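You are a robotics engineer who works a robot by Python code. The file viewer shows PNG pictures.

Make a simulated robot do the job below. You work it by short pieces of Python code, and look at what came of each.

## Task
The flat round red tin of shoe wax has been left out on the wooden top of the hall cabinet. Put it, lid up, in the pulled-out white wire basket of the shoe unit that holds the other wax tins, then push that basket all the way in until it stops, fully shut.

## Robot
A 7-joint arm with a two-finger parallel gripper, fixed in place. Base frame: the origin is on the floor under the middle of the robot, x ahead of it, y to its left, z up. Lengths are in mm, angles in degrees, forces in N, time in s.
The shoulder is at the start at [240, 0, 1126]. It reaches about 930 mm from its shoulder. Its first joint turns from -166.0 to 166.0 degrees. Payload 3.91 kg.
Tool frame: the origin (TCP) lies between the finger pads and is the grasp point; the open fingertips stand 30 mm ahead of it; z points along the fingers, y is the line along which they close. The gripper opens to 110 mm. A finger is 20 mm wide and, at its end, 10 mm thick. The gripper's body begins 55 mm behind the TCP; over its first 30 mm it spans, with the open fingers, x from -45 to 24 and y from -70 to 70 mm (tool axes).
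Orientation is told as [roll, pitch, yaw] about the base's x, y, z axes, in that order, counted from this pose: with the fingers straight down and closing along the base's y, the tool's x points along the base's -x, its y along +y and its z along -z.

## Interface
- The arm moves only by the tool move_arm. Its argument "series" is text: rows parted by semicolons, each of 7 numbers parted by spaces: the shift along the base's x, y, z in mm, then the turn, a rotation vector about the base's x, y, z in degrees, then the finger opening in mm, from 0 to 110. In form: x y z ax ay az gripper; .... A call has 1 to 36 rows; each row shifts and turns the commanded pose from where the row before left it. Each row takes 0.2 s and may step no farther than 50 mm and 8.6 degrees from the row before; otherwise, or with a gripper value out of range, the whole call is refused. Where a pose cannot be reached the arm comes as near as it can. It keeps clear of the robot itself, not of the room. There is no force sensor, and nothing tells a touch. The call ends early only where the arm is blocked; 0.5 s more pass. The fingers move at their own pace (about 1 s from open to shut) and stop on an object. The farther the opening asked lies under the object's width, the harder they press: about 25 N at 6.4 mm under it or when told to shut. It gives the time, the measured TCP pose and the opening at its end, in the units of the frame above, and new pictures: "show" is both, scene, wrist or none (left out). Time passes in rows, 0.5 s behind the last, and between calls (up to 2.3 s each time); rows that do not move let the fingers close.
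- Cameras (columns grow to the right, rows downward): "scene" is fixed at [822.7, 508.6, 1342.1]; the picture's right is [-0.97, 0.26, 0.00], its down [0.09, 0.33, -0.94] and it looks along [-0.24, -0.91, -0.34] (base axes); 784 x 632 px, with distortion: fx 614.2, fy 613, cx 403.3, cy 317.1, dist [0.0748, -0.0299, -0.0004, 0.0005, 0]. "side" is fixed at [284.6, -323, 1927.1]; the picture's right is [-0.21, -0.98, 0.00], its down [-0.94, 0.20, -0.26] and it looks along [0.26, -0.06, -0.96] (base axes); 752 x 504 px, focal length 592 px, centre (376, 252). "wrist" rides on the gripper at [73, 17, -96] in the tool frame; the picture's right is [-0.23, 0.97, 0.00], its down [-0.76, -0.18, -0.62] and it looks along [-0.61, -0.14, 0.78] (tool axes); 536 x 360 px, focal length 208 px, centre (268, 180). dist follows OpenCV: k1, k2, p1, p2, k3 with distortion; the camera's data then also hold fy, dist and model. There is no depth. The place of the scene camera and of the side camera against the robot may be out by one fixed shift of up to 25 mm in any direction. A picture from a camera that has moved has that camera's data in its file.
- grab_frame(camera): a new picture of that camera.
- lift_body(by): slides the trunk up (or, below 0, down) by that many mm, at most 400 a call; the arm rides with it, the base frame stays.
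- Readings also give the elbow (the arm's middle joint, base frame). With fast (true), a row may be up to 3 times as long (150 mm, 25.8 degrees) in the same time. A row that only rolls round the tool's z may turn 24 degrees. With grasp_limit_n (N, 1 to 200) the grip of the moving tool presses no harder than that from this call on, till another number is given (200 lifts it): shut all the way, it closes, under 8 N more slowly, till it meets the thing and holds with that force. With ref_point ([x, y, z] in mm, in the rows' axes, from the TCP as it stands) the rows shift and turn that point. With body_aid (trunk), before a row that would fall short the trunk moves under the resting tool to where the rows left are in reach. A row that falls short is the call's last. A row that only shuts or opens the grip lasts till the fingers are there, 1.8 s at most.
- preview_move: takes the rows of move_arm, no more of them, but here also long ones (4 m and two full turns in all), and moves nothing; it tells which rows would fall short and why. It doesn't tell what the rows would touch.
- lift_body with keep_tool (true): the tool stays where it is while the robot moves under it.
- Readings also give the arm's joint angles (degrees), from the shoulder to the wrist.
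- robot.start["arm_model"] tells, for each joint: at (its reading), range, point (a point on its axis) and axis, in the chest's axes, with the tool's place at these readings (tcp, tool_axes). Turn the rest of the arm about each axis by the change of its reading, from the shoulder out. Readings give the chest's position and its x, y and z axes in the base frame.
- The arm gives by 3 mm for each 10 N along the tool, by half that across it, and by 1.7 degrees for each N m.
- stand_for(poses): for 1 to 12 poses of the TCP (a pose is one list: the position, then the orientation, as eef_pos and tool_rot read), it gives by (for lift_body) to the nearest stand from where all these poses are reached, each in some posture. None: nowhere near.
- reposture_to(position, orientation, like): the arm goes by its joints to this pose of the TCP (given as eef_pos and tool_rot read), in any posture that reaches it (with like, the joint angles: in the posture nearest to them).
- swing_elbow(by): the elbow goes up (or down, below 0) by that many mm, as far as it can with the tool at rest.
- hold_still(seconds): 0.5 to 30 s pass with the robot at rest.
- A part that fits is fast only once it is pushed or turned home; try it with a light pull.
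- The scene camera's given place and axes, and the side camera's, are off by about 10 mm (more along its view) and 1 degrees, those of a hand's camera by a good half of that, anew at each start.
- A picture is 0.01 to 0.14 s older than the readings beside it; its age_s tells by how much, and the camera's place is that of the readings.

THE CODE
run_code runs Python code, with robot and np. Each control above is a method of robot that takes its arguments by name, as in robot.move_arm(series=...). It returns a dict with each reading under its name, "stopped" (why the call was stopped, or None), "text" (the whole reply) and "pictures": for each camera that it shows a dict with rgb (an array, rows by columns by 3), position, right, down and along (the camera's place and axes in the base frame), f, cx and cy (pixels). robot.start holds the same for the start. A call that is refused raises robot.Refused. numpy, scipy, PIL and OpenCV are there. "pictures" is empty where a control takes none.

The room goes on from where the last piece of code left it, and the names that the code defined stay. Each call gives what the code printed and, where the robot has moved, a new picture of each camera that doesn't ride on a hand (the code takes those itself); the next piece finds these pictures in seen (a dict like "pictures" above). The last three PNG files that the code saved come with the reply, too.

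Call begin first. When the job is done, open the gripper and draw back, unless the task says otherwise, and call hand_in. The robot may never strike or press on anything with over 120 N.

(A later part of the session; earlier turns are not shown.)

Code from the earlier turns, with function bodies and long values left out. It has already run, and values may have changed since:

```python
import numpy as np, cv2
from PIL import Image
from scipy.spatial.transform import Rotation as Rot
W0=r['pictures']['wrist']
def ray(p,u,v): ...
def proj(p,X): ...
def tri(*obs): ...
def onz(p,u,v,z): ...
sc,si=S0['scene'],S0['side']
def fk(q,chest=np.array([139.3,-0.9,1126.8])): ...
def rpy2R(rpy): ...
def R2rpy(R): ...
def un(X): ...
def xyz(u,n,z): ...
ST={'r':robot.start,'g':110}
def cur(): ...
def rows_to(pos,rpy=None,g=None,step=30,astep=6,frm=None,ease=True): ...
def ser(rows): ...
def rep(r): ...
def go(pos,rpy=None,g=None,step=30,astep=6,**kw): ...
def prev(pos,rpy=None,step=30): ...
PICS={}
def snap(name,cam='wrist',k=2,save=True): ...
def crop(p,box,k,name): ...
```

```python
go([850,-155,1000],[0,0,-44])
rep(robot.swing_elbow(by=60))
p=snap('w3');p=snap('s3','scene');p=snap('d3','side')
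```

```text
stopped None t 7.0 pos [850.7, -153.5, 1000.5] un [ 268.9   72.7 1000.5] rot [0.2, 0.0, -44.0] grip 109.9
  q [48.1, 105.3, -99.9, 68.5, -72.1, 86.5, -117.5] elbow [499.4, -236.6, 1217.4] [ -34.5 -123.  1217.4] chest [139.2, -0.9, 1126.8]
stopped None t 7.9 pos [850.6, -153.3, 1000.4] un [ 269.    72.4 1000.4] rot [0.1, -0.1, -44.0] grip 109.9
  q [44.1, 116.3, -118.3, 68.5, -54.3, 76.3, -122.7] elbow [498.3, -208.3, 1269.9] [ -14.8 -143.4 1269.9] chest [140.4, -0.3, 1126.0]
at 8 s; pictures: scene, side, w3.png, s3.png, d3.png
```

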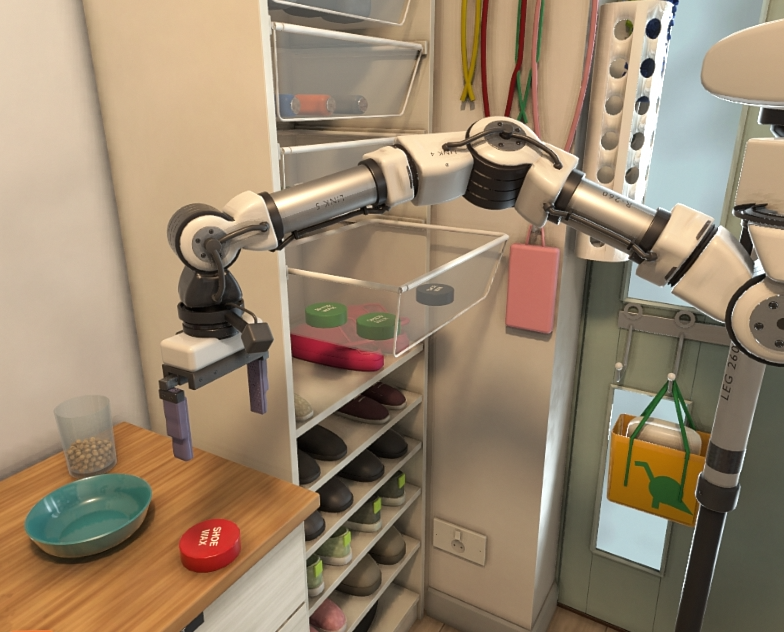

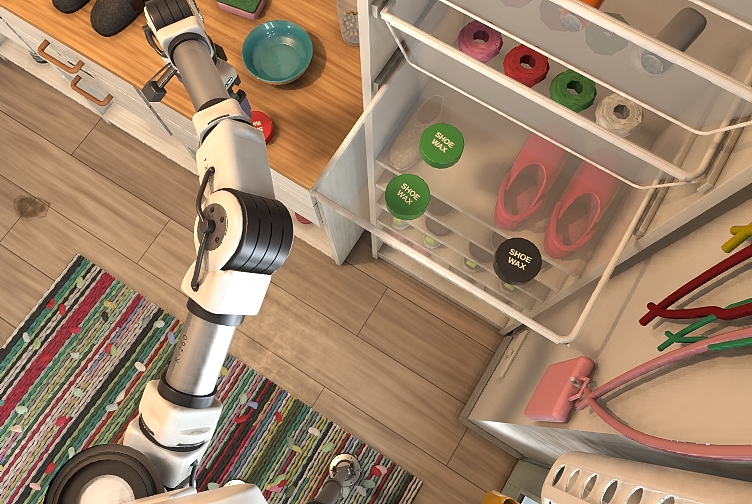

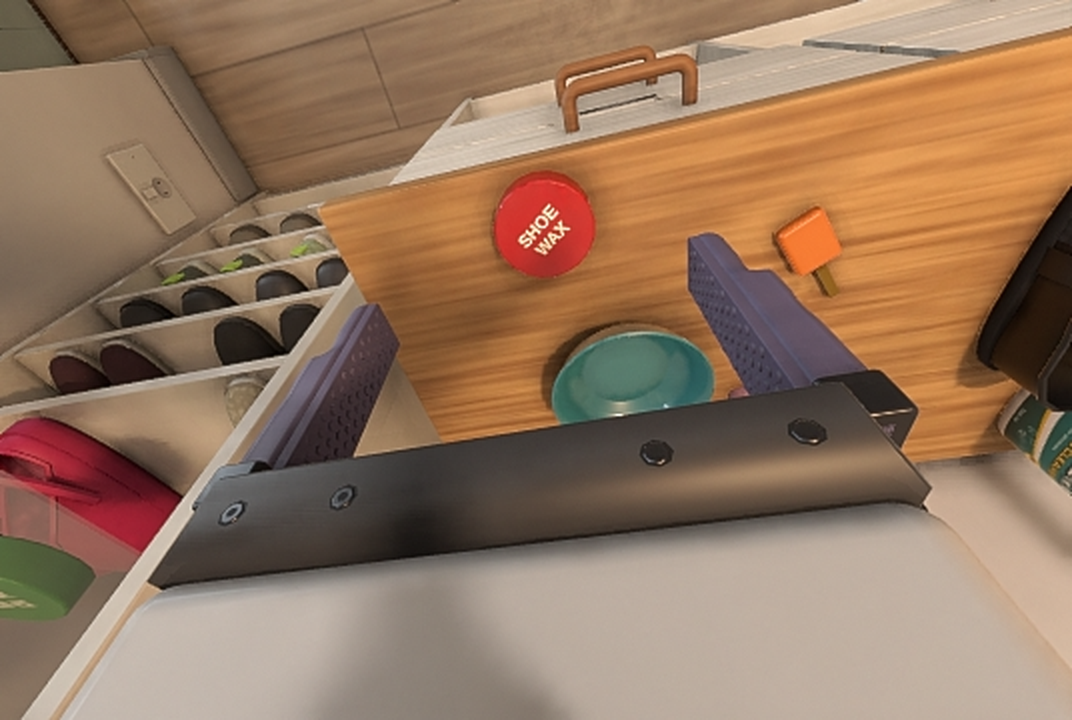

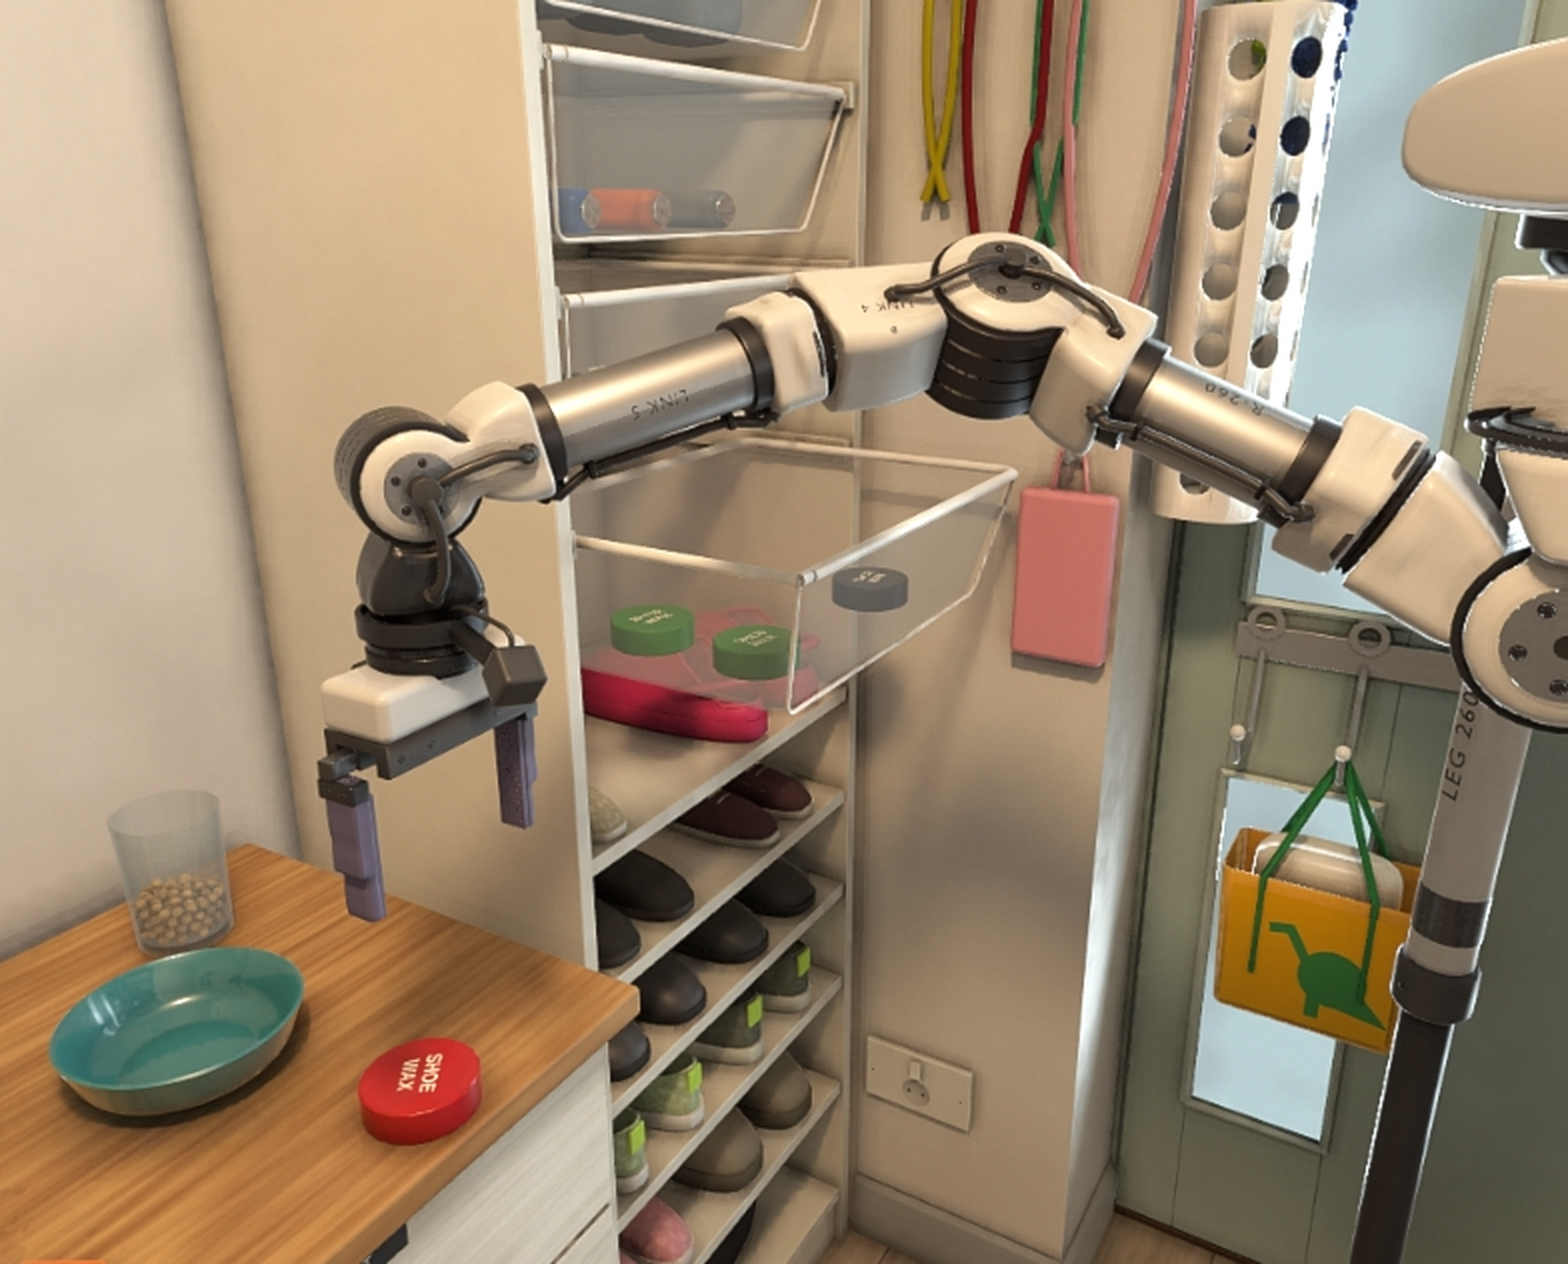

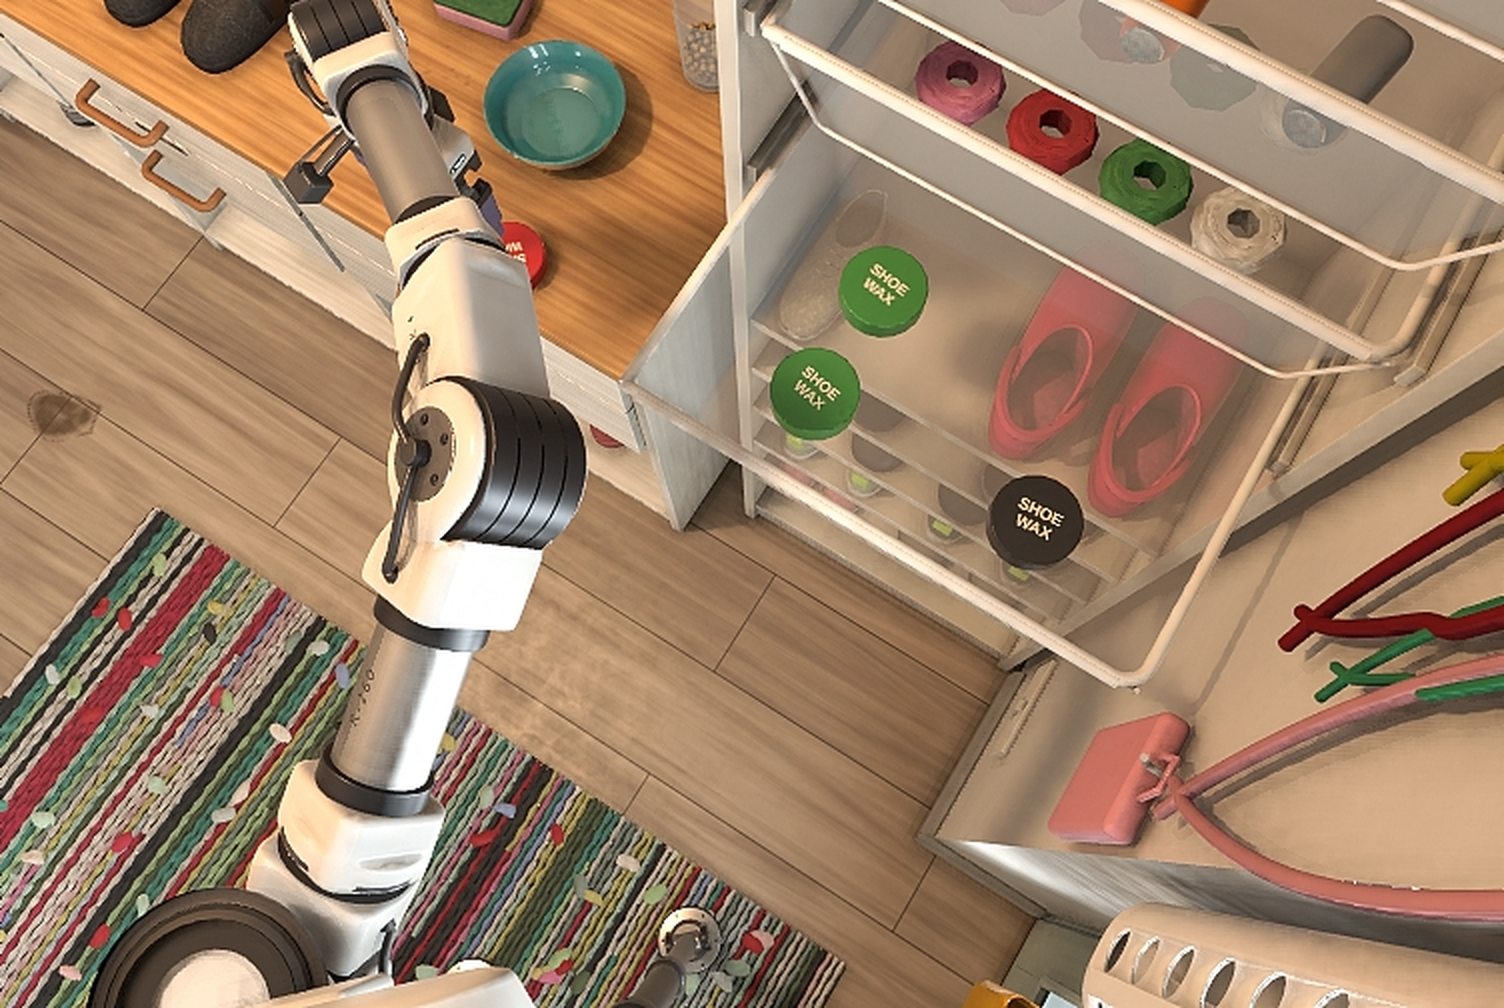

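```python
go([882,-188,895],[0,0,-44],step=25)
p=snap('w4');p=snap('s4','scene');p=snap('d4','side',save=False)
def tool(p,v):
    P,R=p['tcp'];return P+R@np.array(v,float)
for n in ['s1','s2','s3','s4']:
    p=PICS[n];print(n,[2*proj(p,tool(p,[0,y,30]))+0.5 for y in (60,-60)])
p=PICS['w4'];print([2*proj(p,tool(p,[x,y,30]))+.5 for y in (55,-55) for x in (10,-10)])
print(tri((PICS['w1'],591/2,317/2),(PICS['w2'],558/2,273/2),(PICS['w3'],545/2,229/2),(W0,455/2,352/2)))
```

```text
stopped None t 9.5 pos [882.6, -186.9, 894.0] un [266.9 118.8 894. ] rot [-0.2, 0.0, -44.1] grip 109.9
  q [39.9, 102.1, -120.1, 55.2, -62.1, 73.7, -128.0] elbow [531.6, -204.9, 1182.2] [  10.7 -121.8 1182.2] chest [140.6, -0.4, 1126.4]
s1 [array([739.2, 625.4]), array([864.4, 556.6])]
s2 [array([494.5, 784.3]), array([643.1, 700.3])]
s3 [array([385.8, 917.8]), array([535.3, 823.4])]
s4 [array([ 350.3, 1053.4]), array([494.7, 947.3])]
[array([704.6, 234. ]), array([703.3, 289.6]), array([378.7, 302.8]), array([402.8, 347.7])]
(array([ 884.9, -191.9,  778.7]), [1.1, 1.0, 1.0, 1.4])
at 10 s; pictures: scene, side, w4.png, s4.png
```

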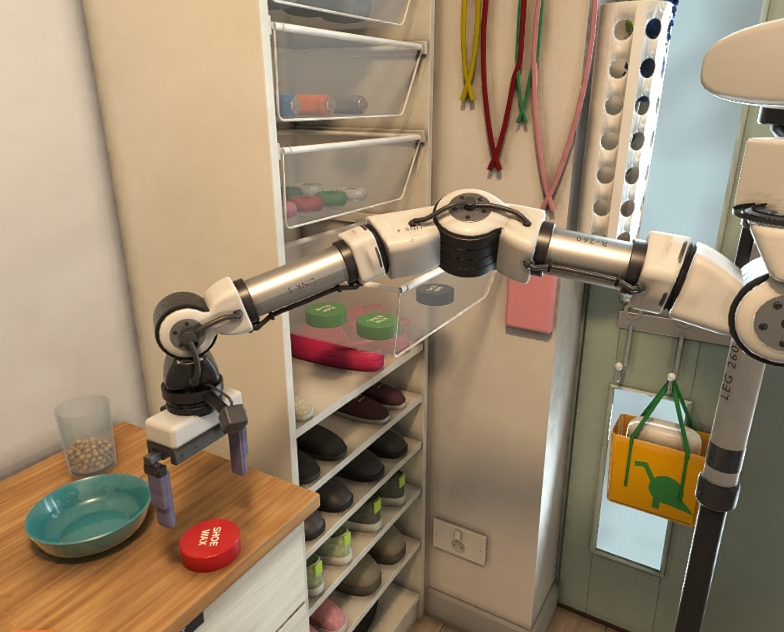

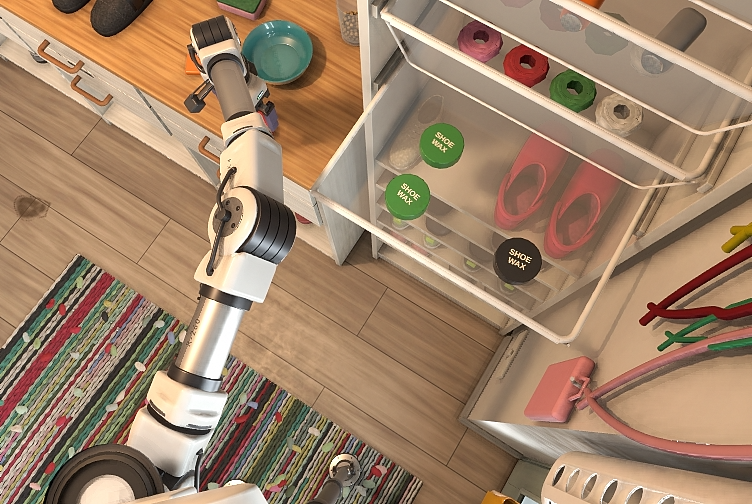

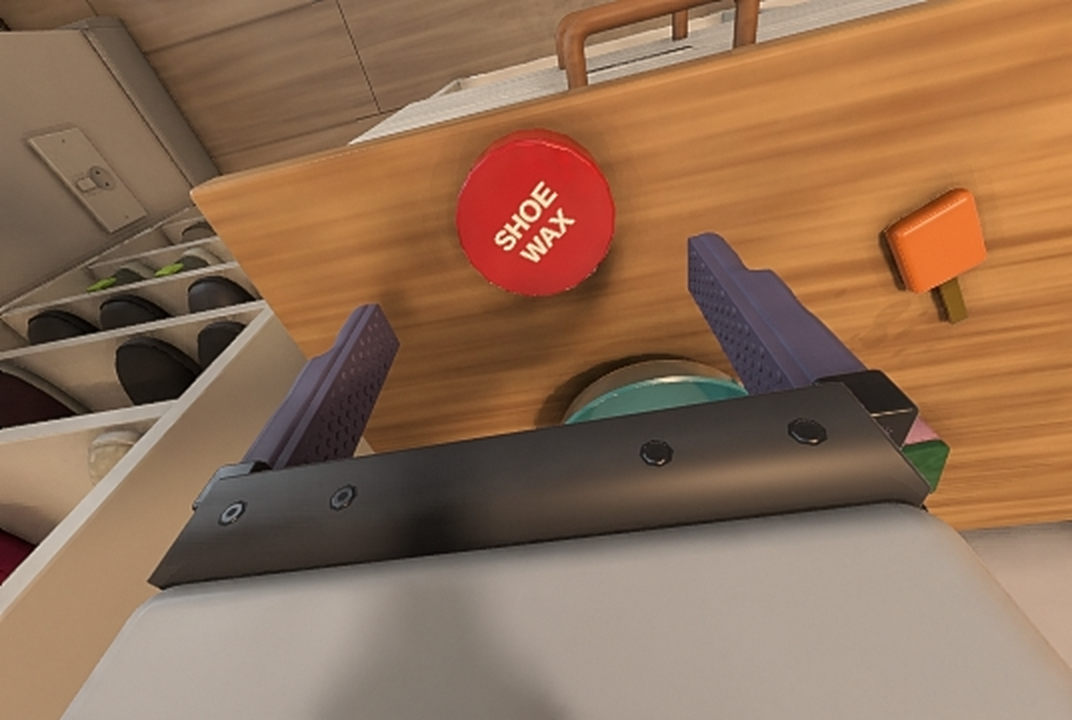

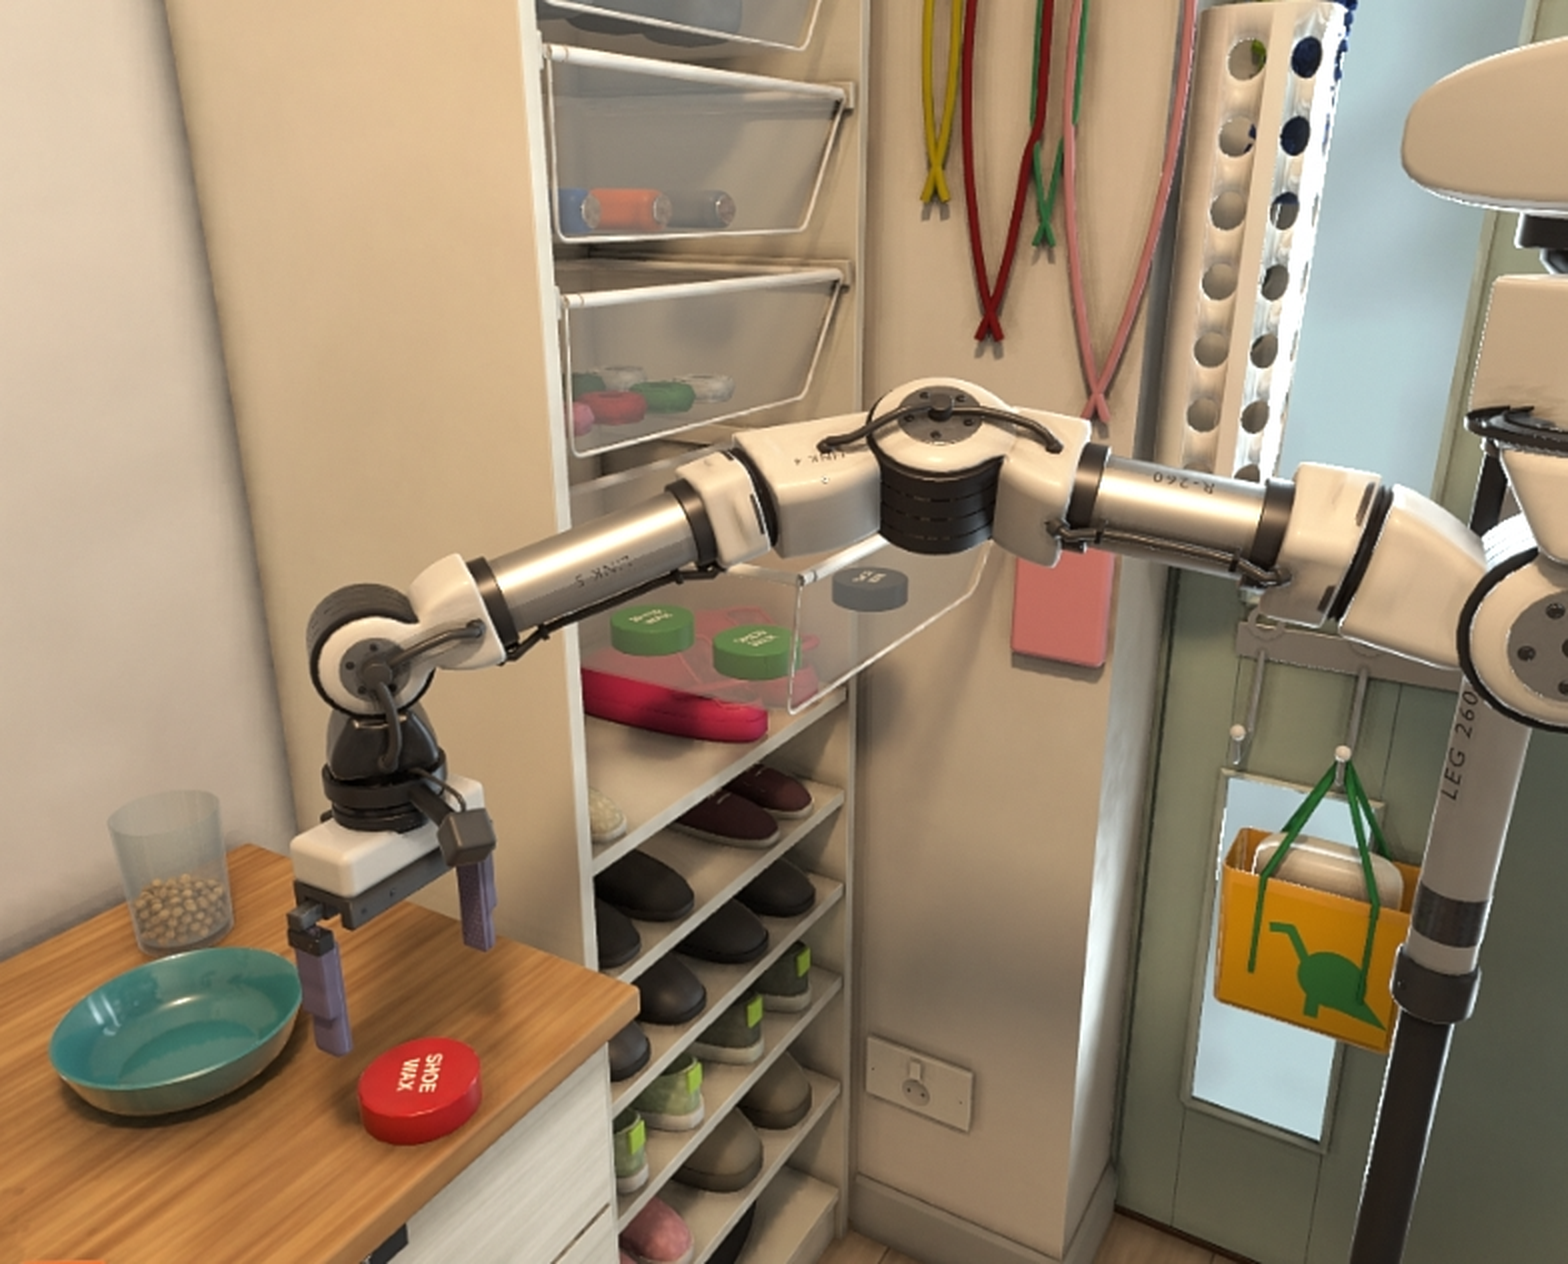

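```python
from scipy.optimize import least_squares
W0['tcp']=(np.array(robot.start['eef_pos']),rpy2R(robot.start['tool_rot']))
PICS['w0']=W0; sc['tcp']=W0['tcp']; PICS['s0']=sc; PICS['d0']=si
OBS={
'red':{'s0':(420,1075),'d0':(508,254),'w0':(455,352),'w1':(591,317),'w2':(558,273),'w3':(545,229),'w4':(535,222)},
'cab':{'s0':(637,988),'d0':(622,378),'w0':(381,283),'w1':(470,298),'w2':(399,254),'w3':(319,209),'w4':(191,191)},
'g2':{'s0':(756,639),'d0':(815,390),'w2':(100,455)},
'g1':{'s0':(652,617),'d0':(883,286),'w0':(150,365)},
'blk':{'s0':(870,578),'d0':(1037,519)},
'rimL':{'s0':(802,578),'d0':(627,385),'w0':(210,333)},
'rimR':{'s0':(1014,472),'d0':(1135,682)},
'botL':{'s0':(791,712),'w0':(241,281),'w2':(121,343)},
'sock':{'s0':(915,1088),'w1':(285,245),'w2':(218,212),'w3':(156,188),'w4':(95,178),'w0':(192,66)},
'key':{'d0':(389,127),'w3':(808,240),'w4':(938,240),'w0':(531,408)},
'up1L':{'s0':(568,300),'d0':(768,28)},'up1R':{'s0':(843,274),'d0':(1385,362)},
'up1botL':{'s0':(578,455),'d0':(826,132)},'up1botR':{'s0':(803,397),'d0':(1283,376)},
}
TOBS=[('s0',[0,60,30],(1283,362)),('s0',[0,-60,30],(1122,332)),
('s1',[0,60,30],(714,628)),('s1',[0,-60,30],(840,561)),('s2',[0,60,30],(473,787)),('s2',[0,-60,30],(624,705)),
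('s3',[0,60,30],(367,917)),('s3',[0,-60,30],(517,824)),('s4',[0,60,30],(335,1051)),('s4',[0,-60,30],(480,947)),
('w4',[10,55,30],(689,238)),('w4',[-10,55,30],(689,291)),('w4',[10,-55,30],(377,305)),('w4',[-10,-55,30],(399,345))]
def corr(p,kind,x):
    c=x[{'s':0,'d':6,'w':12}[kind]:][:6]
    A=np.array([p['right'],p['down'],p['along']]).T
    q=dict(p);q['position']=p['position']+A@c[:3]
    B=A@Rot.from_rotvec(np.radians(c[3:])).as_matrix()
    q['right'],q['down'],q['along']=B.T
    return q
def h(uv): return (np.array(uv,float)-0.5)/2
def BA(verbose=True):
    global CX,P3
    names=list(OBS)
    X0=[tri(*[(PICS[n],*h(uv)) for n,uv in OBS[k].items()])[0] for k in names]
    def res(x,lab=None):
        C={n:corr(PICS[n],n[0],x) for n in PICS};o=[]
        for i,k in enumerate(names):
            for n,uv in OBS[k].items():
                e=proj(C[n],x[18+3*i:21+3*i])-h(uv);o+=list(e)
                if lab is not None: lab.append((k,n,e))
        for n,v,uv in TOBS:
            e=proj(C[n],tool(PICS[n],v))-h(uv);o+=list(e)
            if lab is not None: lab.append((v,n,e))
        o+=list(x[:18]/np.array([15,15,20,1,1,1]*2+[4,4,5,.6,.6,.6]))
        return np.array(o)
    s=least_squares(res,np.r_[np.zeros(18),np.ravel(X0)],loss='soft_l1')
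    CX=s.x[:18];lab=[];res(s.x,lab)
    print(CX.reshape(3,6))
    P3={k:s.x[18+3*i:21+3*i] for i,k in enumerate(names)}
    for k in names: print(k,P3[k],un(P3[k]))
    print([(a,b,e.round(1)) for a,b,e in lab if np.linalg.norm(e)>1.5])
BA()
def C(n): return corr(PICS[n],n[0],CX)
crop(PICS['s0'],(170,505,260,585),10,'c1')
crop(PICS['w4'],(215,50,325,160),8,'c2')
```

```text
[[ 12.7  -0.1 -10.9   0.2  -0.   -0.1]
 [ -8.2  17.   10.8  -0.2  -0.2   0.6]
 [  2.2  -2.2  -6.8  -1.1   0.1   0.2]]
red [ 881.8 -183.5  804.9] [268.8 115.9 804.9]
cab [ 732.6 -272.1  777.8] [101.5  69.7 777.8]
g2 [ 601.3 -433.9  992.7] [-106.1   87.2  992.7]
g1 [ 677.4 -511.2  992.8] [-109.1  195.6  992.8]
blk [ 453.  -580.7  992. ] [-314.8   82.   992. ]
rimL [ 599.7 -285.7 1090.3] [  -0.3  -16.7 1090.3]
rimR [ 306.5 -585.1 1089.1] [-419.5  -20.6 1089.1]
botL [ 599.6 -325.7  969.4] [-29.3  10.9 969.4]
sock [ 345.9 -685.6  277.1] [-464.6   77.4  277.1]
key [1064.7  -83.7  789.6] [467.6 178.6 789.6]
up1L [ 740.8 -424.1 1272.7] [  -2.4  180.9 1272.7]
up1R [ 443.5 -721.6 1270.4] [-422.9  172.8 1270.4]
up1botL [ 736.6 -467.2 1149.7] [ -36.4  207.8 1149.7]
up1botR [ 482.3 -728.3 1147.9] [-400.8  205.4 1147.9]
[('cab', 's0', array([-0.2,  2.1])), ('cab', 'w0', array([-0.5,  1.7])), ('cab', 'w1', array([0.1, 1.8])), ('g1', 'w0', array([-0.1,  1.7])), ('sock', 'w0', array([ 0.1, -2. ])), ('key', 'w0', array([ 0.1, -1.8]))]
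at 10 s; pictures: c1.png, c2.png
```

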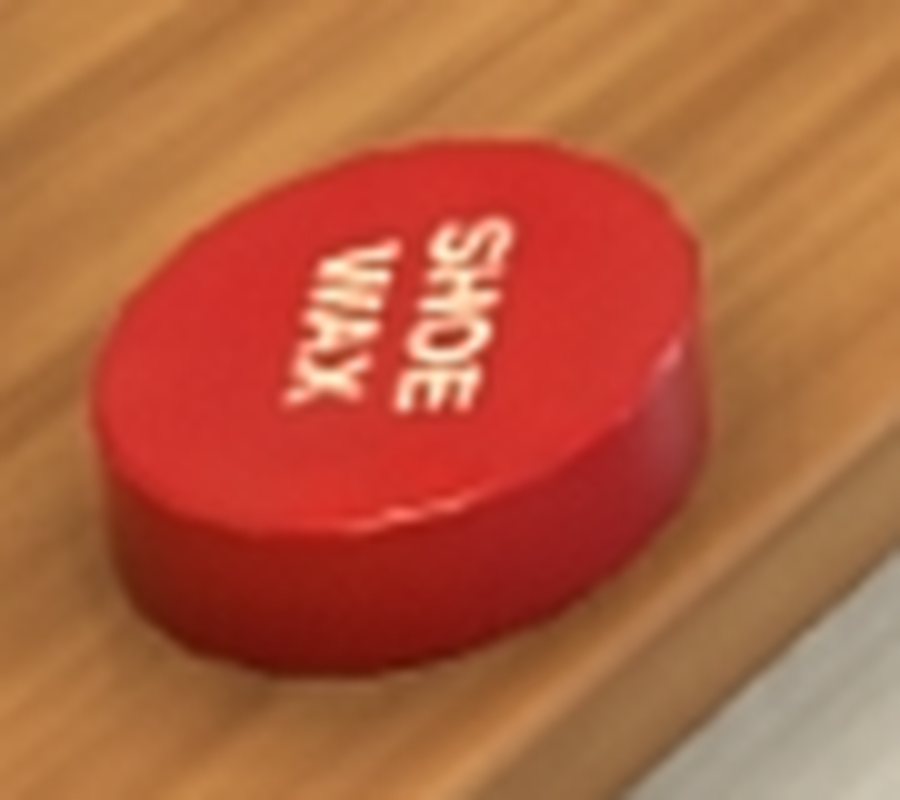

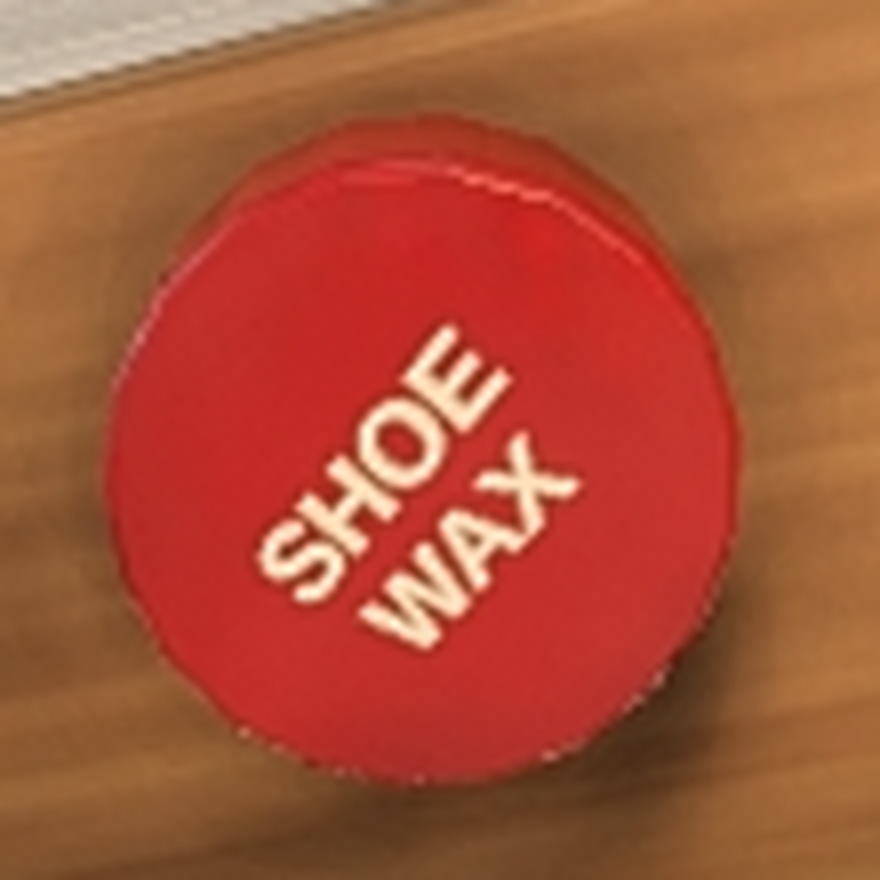

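```python
def circ(c,rad,n=72):
    a=np.linspace(0,2*np.pi,n,endpoint=False);return np.array(c)+rad*np.c_[np.cos(a),np.sin(a),0*a]
def overlay(n,box,k,curves,name):
    c=C(n);im=Image.fromarray(PICS[n]['rgb']).crop(box);im=np.array(im.resize((im.width*k,im.height*k),Image.LANCZOS))
    for cv in curves:
        for X in cv:
            uv=(proj(c,X)-box[:2]+0.5)*k
            cv2.circle(im,(int(uv[0]),int(uv[1])),2,(0,255,255),-1)
    Image.fromarray(im).save(name+'.png')
e_s=[(92,400),(125,320),(250,205),(380,148),(490,137),(600,162),(700,260),(670,365),(560,460),(400,522),(290,533),(150,490)]
e_w=[(105,470),(125,360),(230,215),(400,158),(560,200),(690,305),(742,460),(690,650),(560,757),(430,785),(240,735),(140,615)]
b_s=[(130,610),(220,662),(330,677),(480,640),(620,560),(700,460)]
b_w=[(300,150),(430,115),(540,143)]
def px(l,box,k): return [np.array(p)/k+box-0.5 for p in l]
def res(x):
    o=[]
    for n,l,z in [('s0',px(e_s,np.array([170,505]),10),x[2]),('w4',px(e_w,np.array([215,50]),8),x[2]),('s0',px(b_s,np.array([170,505]),10),x[4]),('w4',px(b_w,np.array([215,50]),8),x[4])]:
        for p in l:
            oo,d=ray(C(n),*p);X=oo+d*(z-oo[2])/d[2];o.append(np.linalg.norm(X[:2]-x[:2])-x[3])
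    return o
s=least_squares(res,[882,-184,805,35,780]);print(s.x,np.round(s.fun,1))
prev([882,-184,813],[0,0,-44])
```

```text
[ 882.9 -185.2  804.5   37.1  783.1] [ 0.1 -1.1 -0.6  1.2  0.8 -0.5  0.4  0.3 -0.1  0.1  0.3 -0.4 -0.2  0.   0.8  0.4 -0.7 -0.1 -0.1  0.1 -0.2 -0.5  0.4 -0.4  1.   0.6  0.8 -0.7 -0.9 -0.2 -0.5
  0.3 -0.1]
every row is in reach
at 10 s; pictures: scene, side
```

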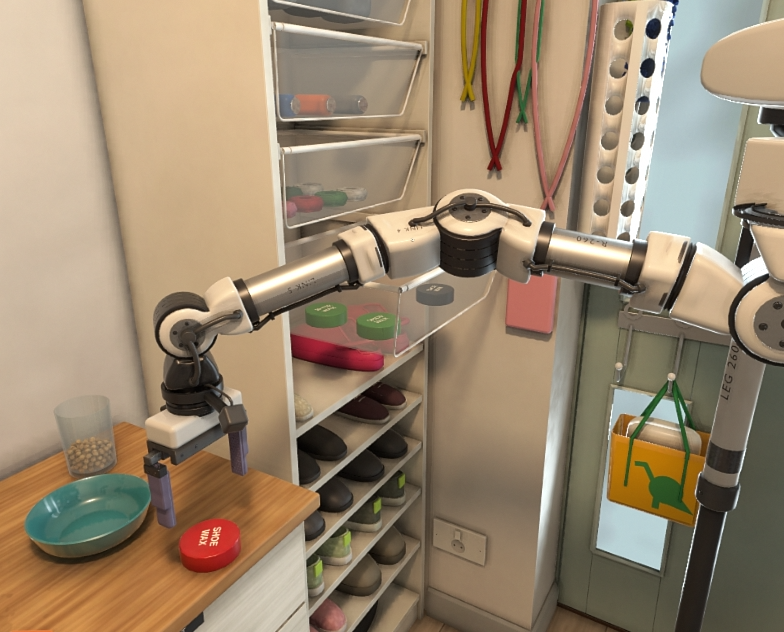

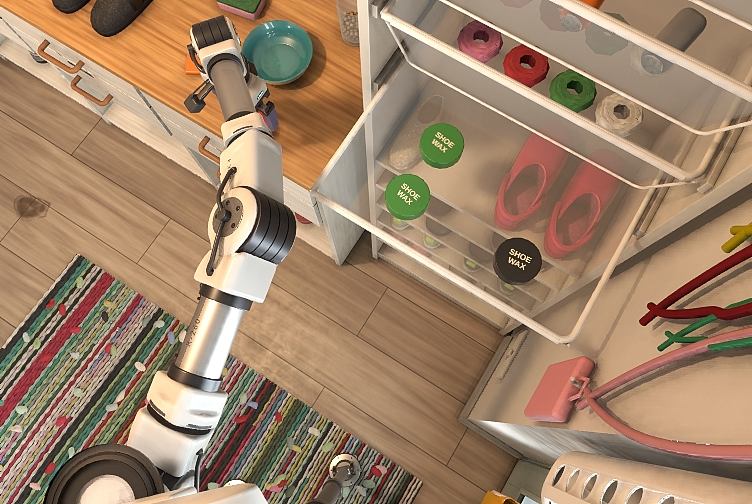

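```python
rep(robot.swing_elbow(by=55))
go([883,-185,850],[0,0,-44],step=15)
p=snap('w5');p=snap('s5','scene')
```

```text
stopped None t 10.6 pos [882.8, -186.7, 894.4] un [267.2 118.8 894.4] rot [-0.2, -0.1, -44.1] grip 109.9
  q [31.5, 110.9, -145.4, 55.4, -36.3, 64.5, -136.2] elbow [545.4, -163.2, 1224.2] [  50.3 -140.7 1224.2] chest [139.9, 0.3, 1126.8]
stopped None t 12.0 pos [881.5, -186.9, 850.3] un [266.1 118.  850.3] rot [0.2, 0.1, -44.0] grip 109.9
  q [34.3, 104.7, -137.7, 54.5, -46.2, 64.1, -132.9] elbow [543.9, -181.1, 1188.7] [  36.4 -129.4 1188.7] chest [138.7, 0.8, 1123.2]
at 12 s; pictures: scene, side, w5.png, s5.png
```

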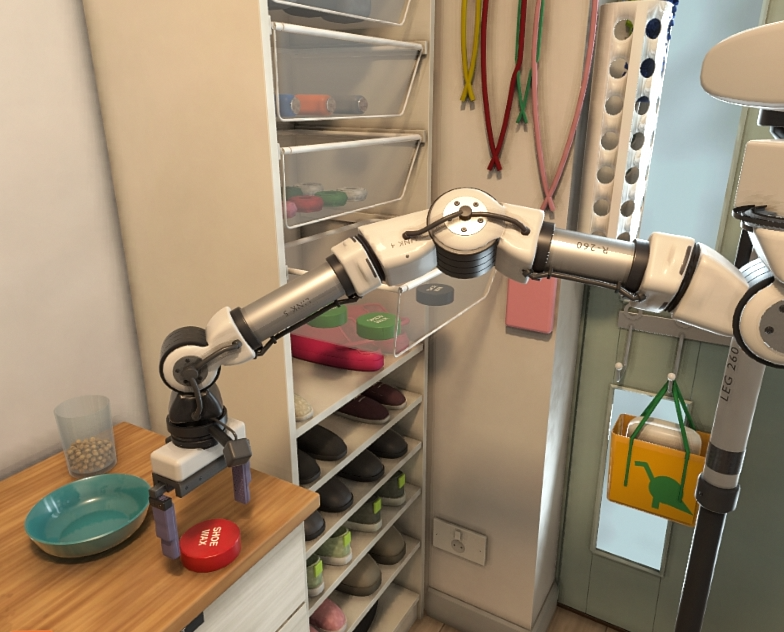

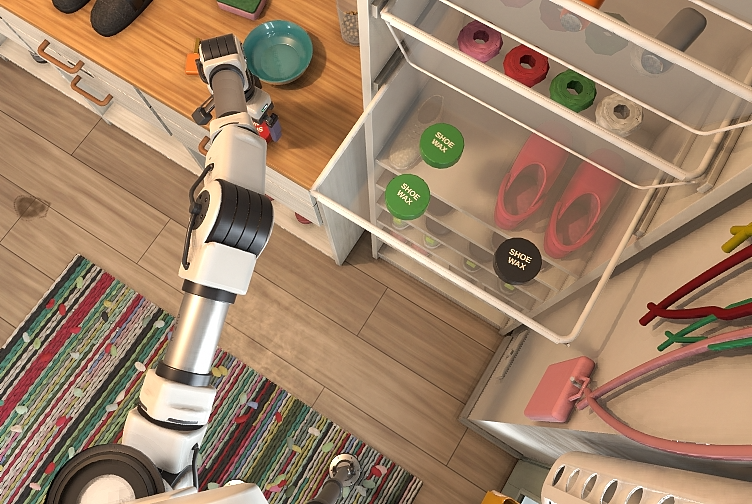

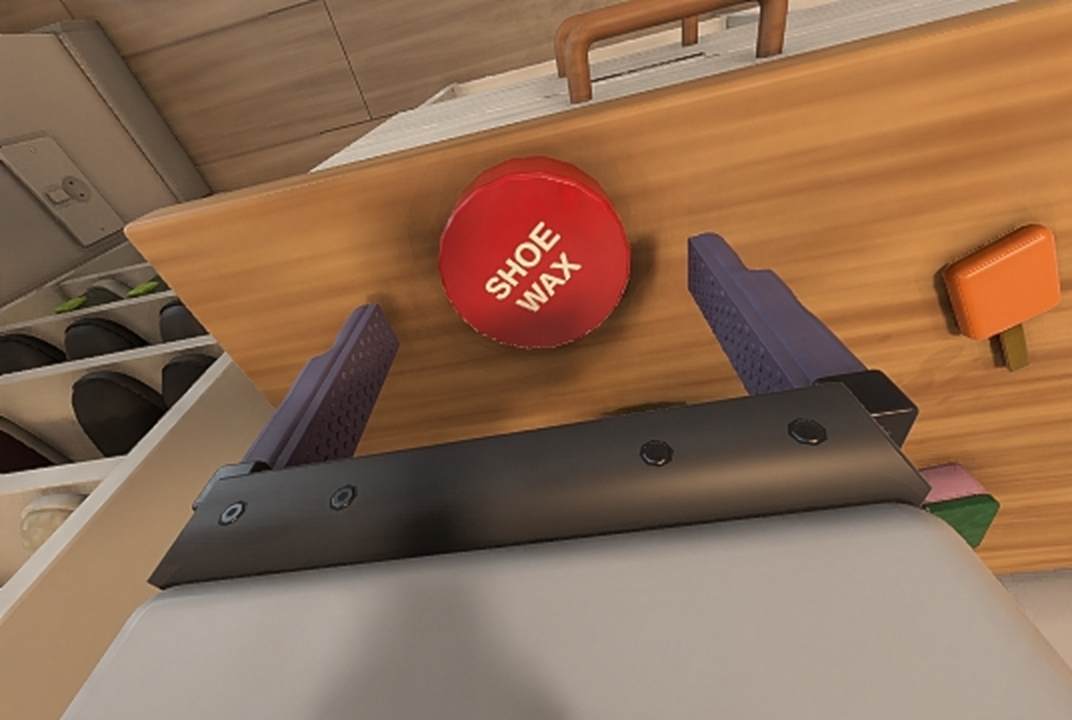

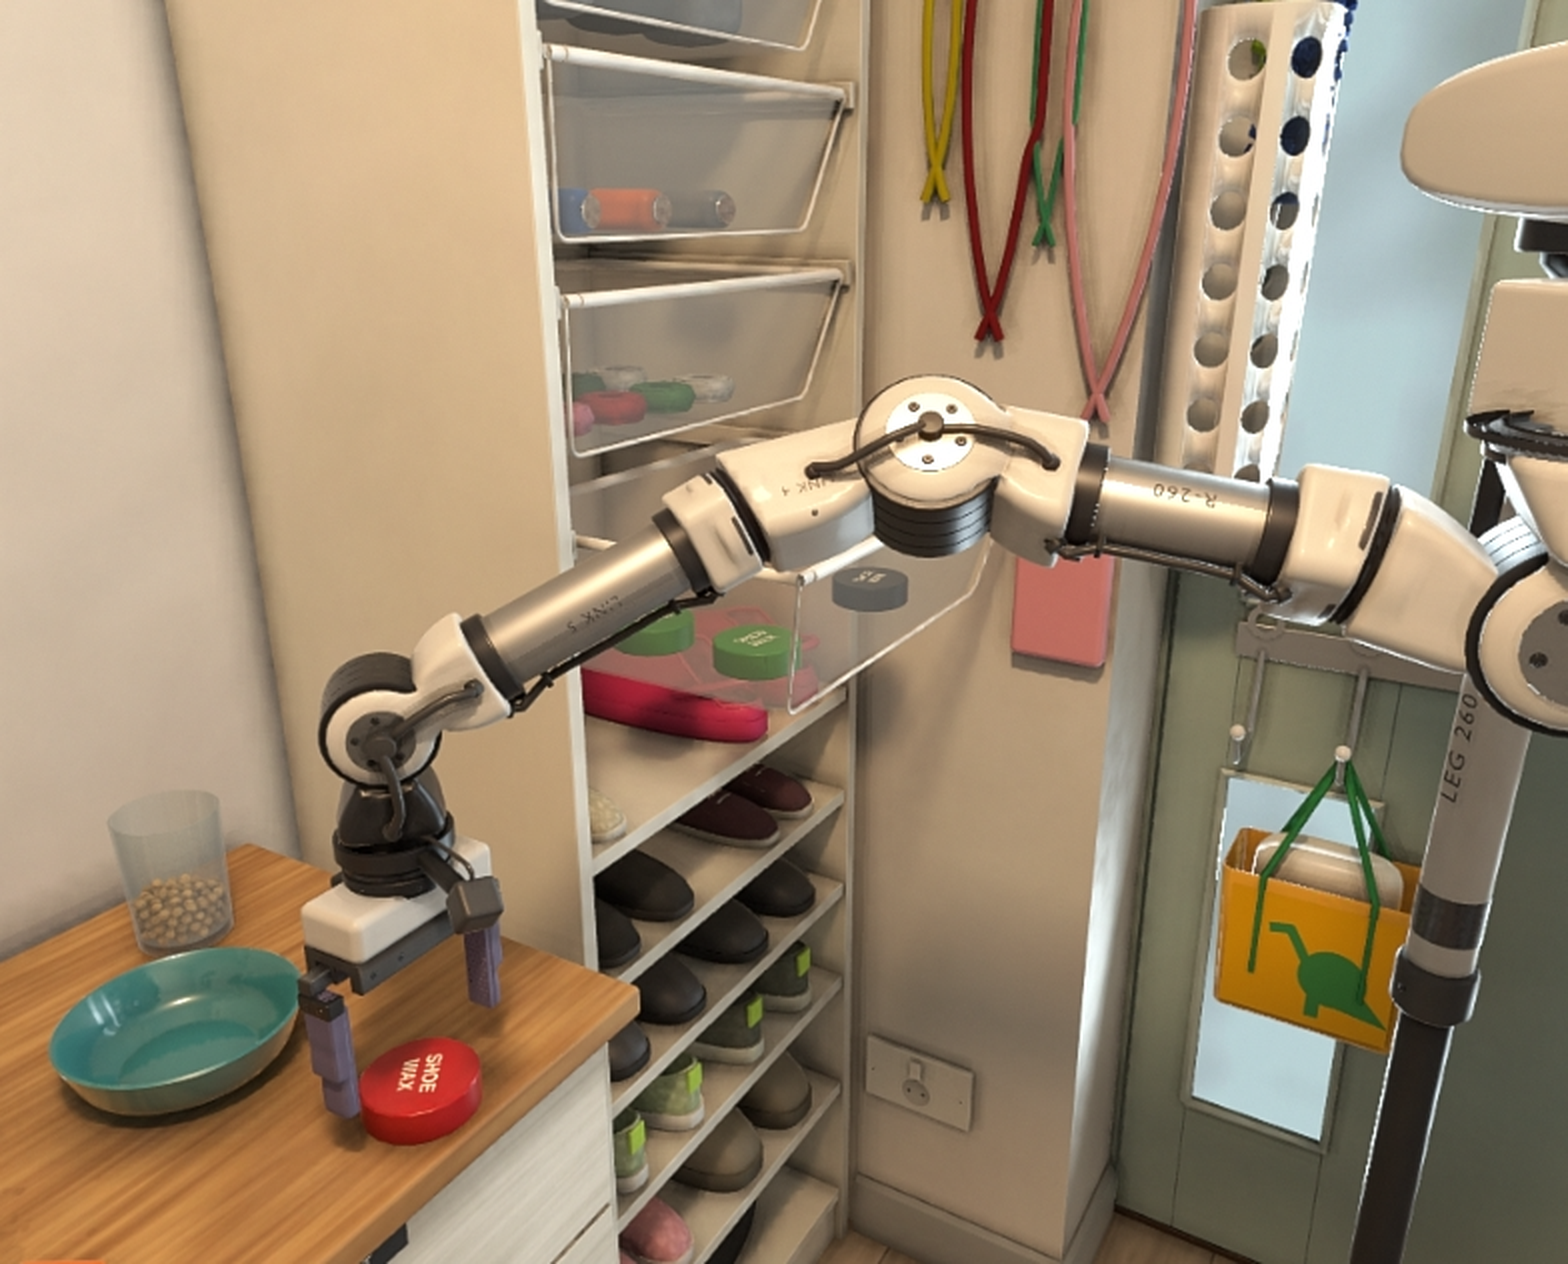

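```python
OBS['red']['w5']=(534,268);OBS['cab']['w5']=(126,230);OBS['sock']['w5']=(76,189)
TOBS+=[('s5',[0,60,30],(345,1115)),('s5',[0,-60,30],(486,1005))]
BA()
overlay('w5',(205,65,330,190),7,[circ([882.9,-185.2,804.5],37.1),circ([882.9,-185.2,783],37.1)],'c1')
go([883,-185,817.5],[0,0,-44],step=10)
p=snap('w6');p=snap('s6','scene',save=False);crop(p,(130,440,300,610),6,'c2')
```

```text
[[ 12.1  -0.7 -10.8   0.1   0.1  -0. ]
 [ -7.6  18.1  10.3  -0.2  -0.3   0.6]
 [  2.1  -1.8  -7.1  -1.1   0.2   0.2]]
red [ 881.6 -182.7  804.9] [269.2 115.2 804.9]
cab [ 732.4 -272.4  776.4] [101.2  69.7 776.4]
g2 [ 601.  -433.9  992.4] [-106.4   87.   992.4]
g1 [ 676.9 -511.1  992.4] [-109.4  195.2  992.4]
blk [ 452.2 -580.7  991.4] [-315.3   81.4  991.4]
rimL [ 599.4 -285.6 1090.1] [  -0.5  -17.  1090.1]
rimR [ 305.5 -585.2 1088.3] [-420.1  -21.3 1088.3]
botL [ 599.3 -325.8  969.2] [-29.5  10.8 969.2]
sock [ 344.4 -687.7  272.6] [-467.2   77.8  272.6]
key [1064.8  -83.4  789.7] [467.8 178.4 789.7]
up1L [ 740.1 -424.3 1272.6] [  -3.   180.6 1272.6]
up1R [ 442.5 -721.9 1269.8] [-423.9  172.2 1269.8]
up1botL [ 736.  -467.4 1149.6] [ -36.9  207.5 1149.6]
up1botR [ 481.4 -728.5 1147.4] [-401.6  204.8 1147.4]
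[('red', 'w5', array([-0.5,  2.2])), ('cab', 's0', array([-0.1,  2.7])), ('cab', 'w0', array([-0.6,  1.7])), ('cab', 'w1', array([0.1, 1.7])), ('g1', 'w0', array([-0.2,  1.6])), ('sock', 'w0', array([ 0.2, -2.1])), ('sock', 'w5', array([-3.6,  0.4])), ('key', 'w0', array([ 0. , -1.6])), ([0, 60, 30], 's5', array([-0.2, -2. ])), ([0, -60, 30], 's5', array([-0.2, -1.5]))]
stopped None t 13.5 pos [884.8, -184.7, 817.7] un [270.  118.9 817.7] rot [0.2, 0.0, -44.0] grip 109.9
  q [35.7, 99.3, -130.9, 52.3, -54.7, 65.5, -130.8] elbow [545.5, -186.4, 1151.1] [  33.7 -124.6 1151.1] chest [140.6, 0.2, 1117.0]
at 13 s; pictures: scene, side, c1.png, w6.png, c2.png
```

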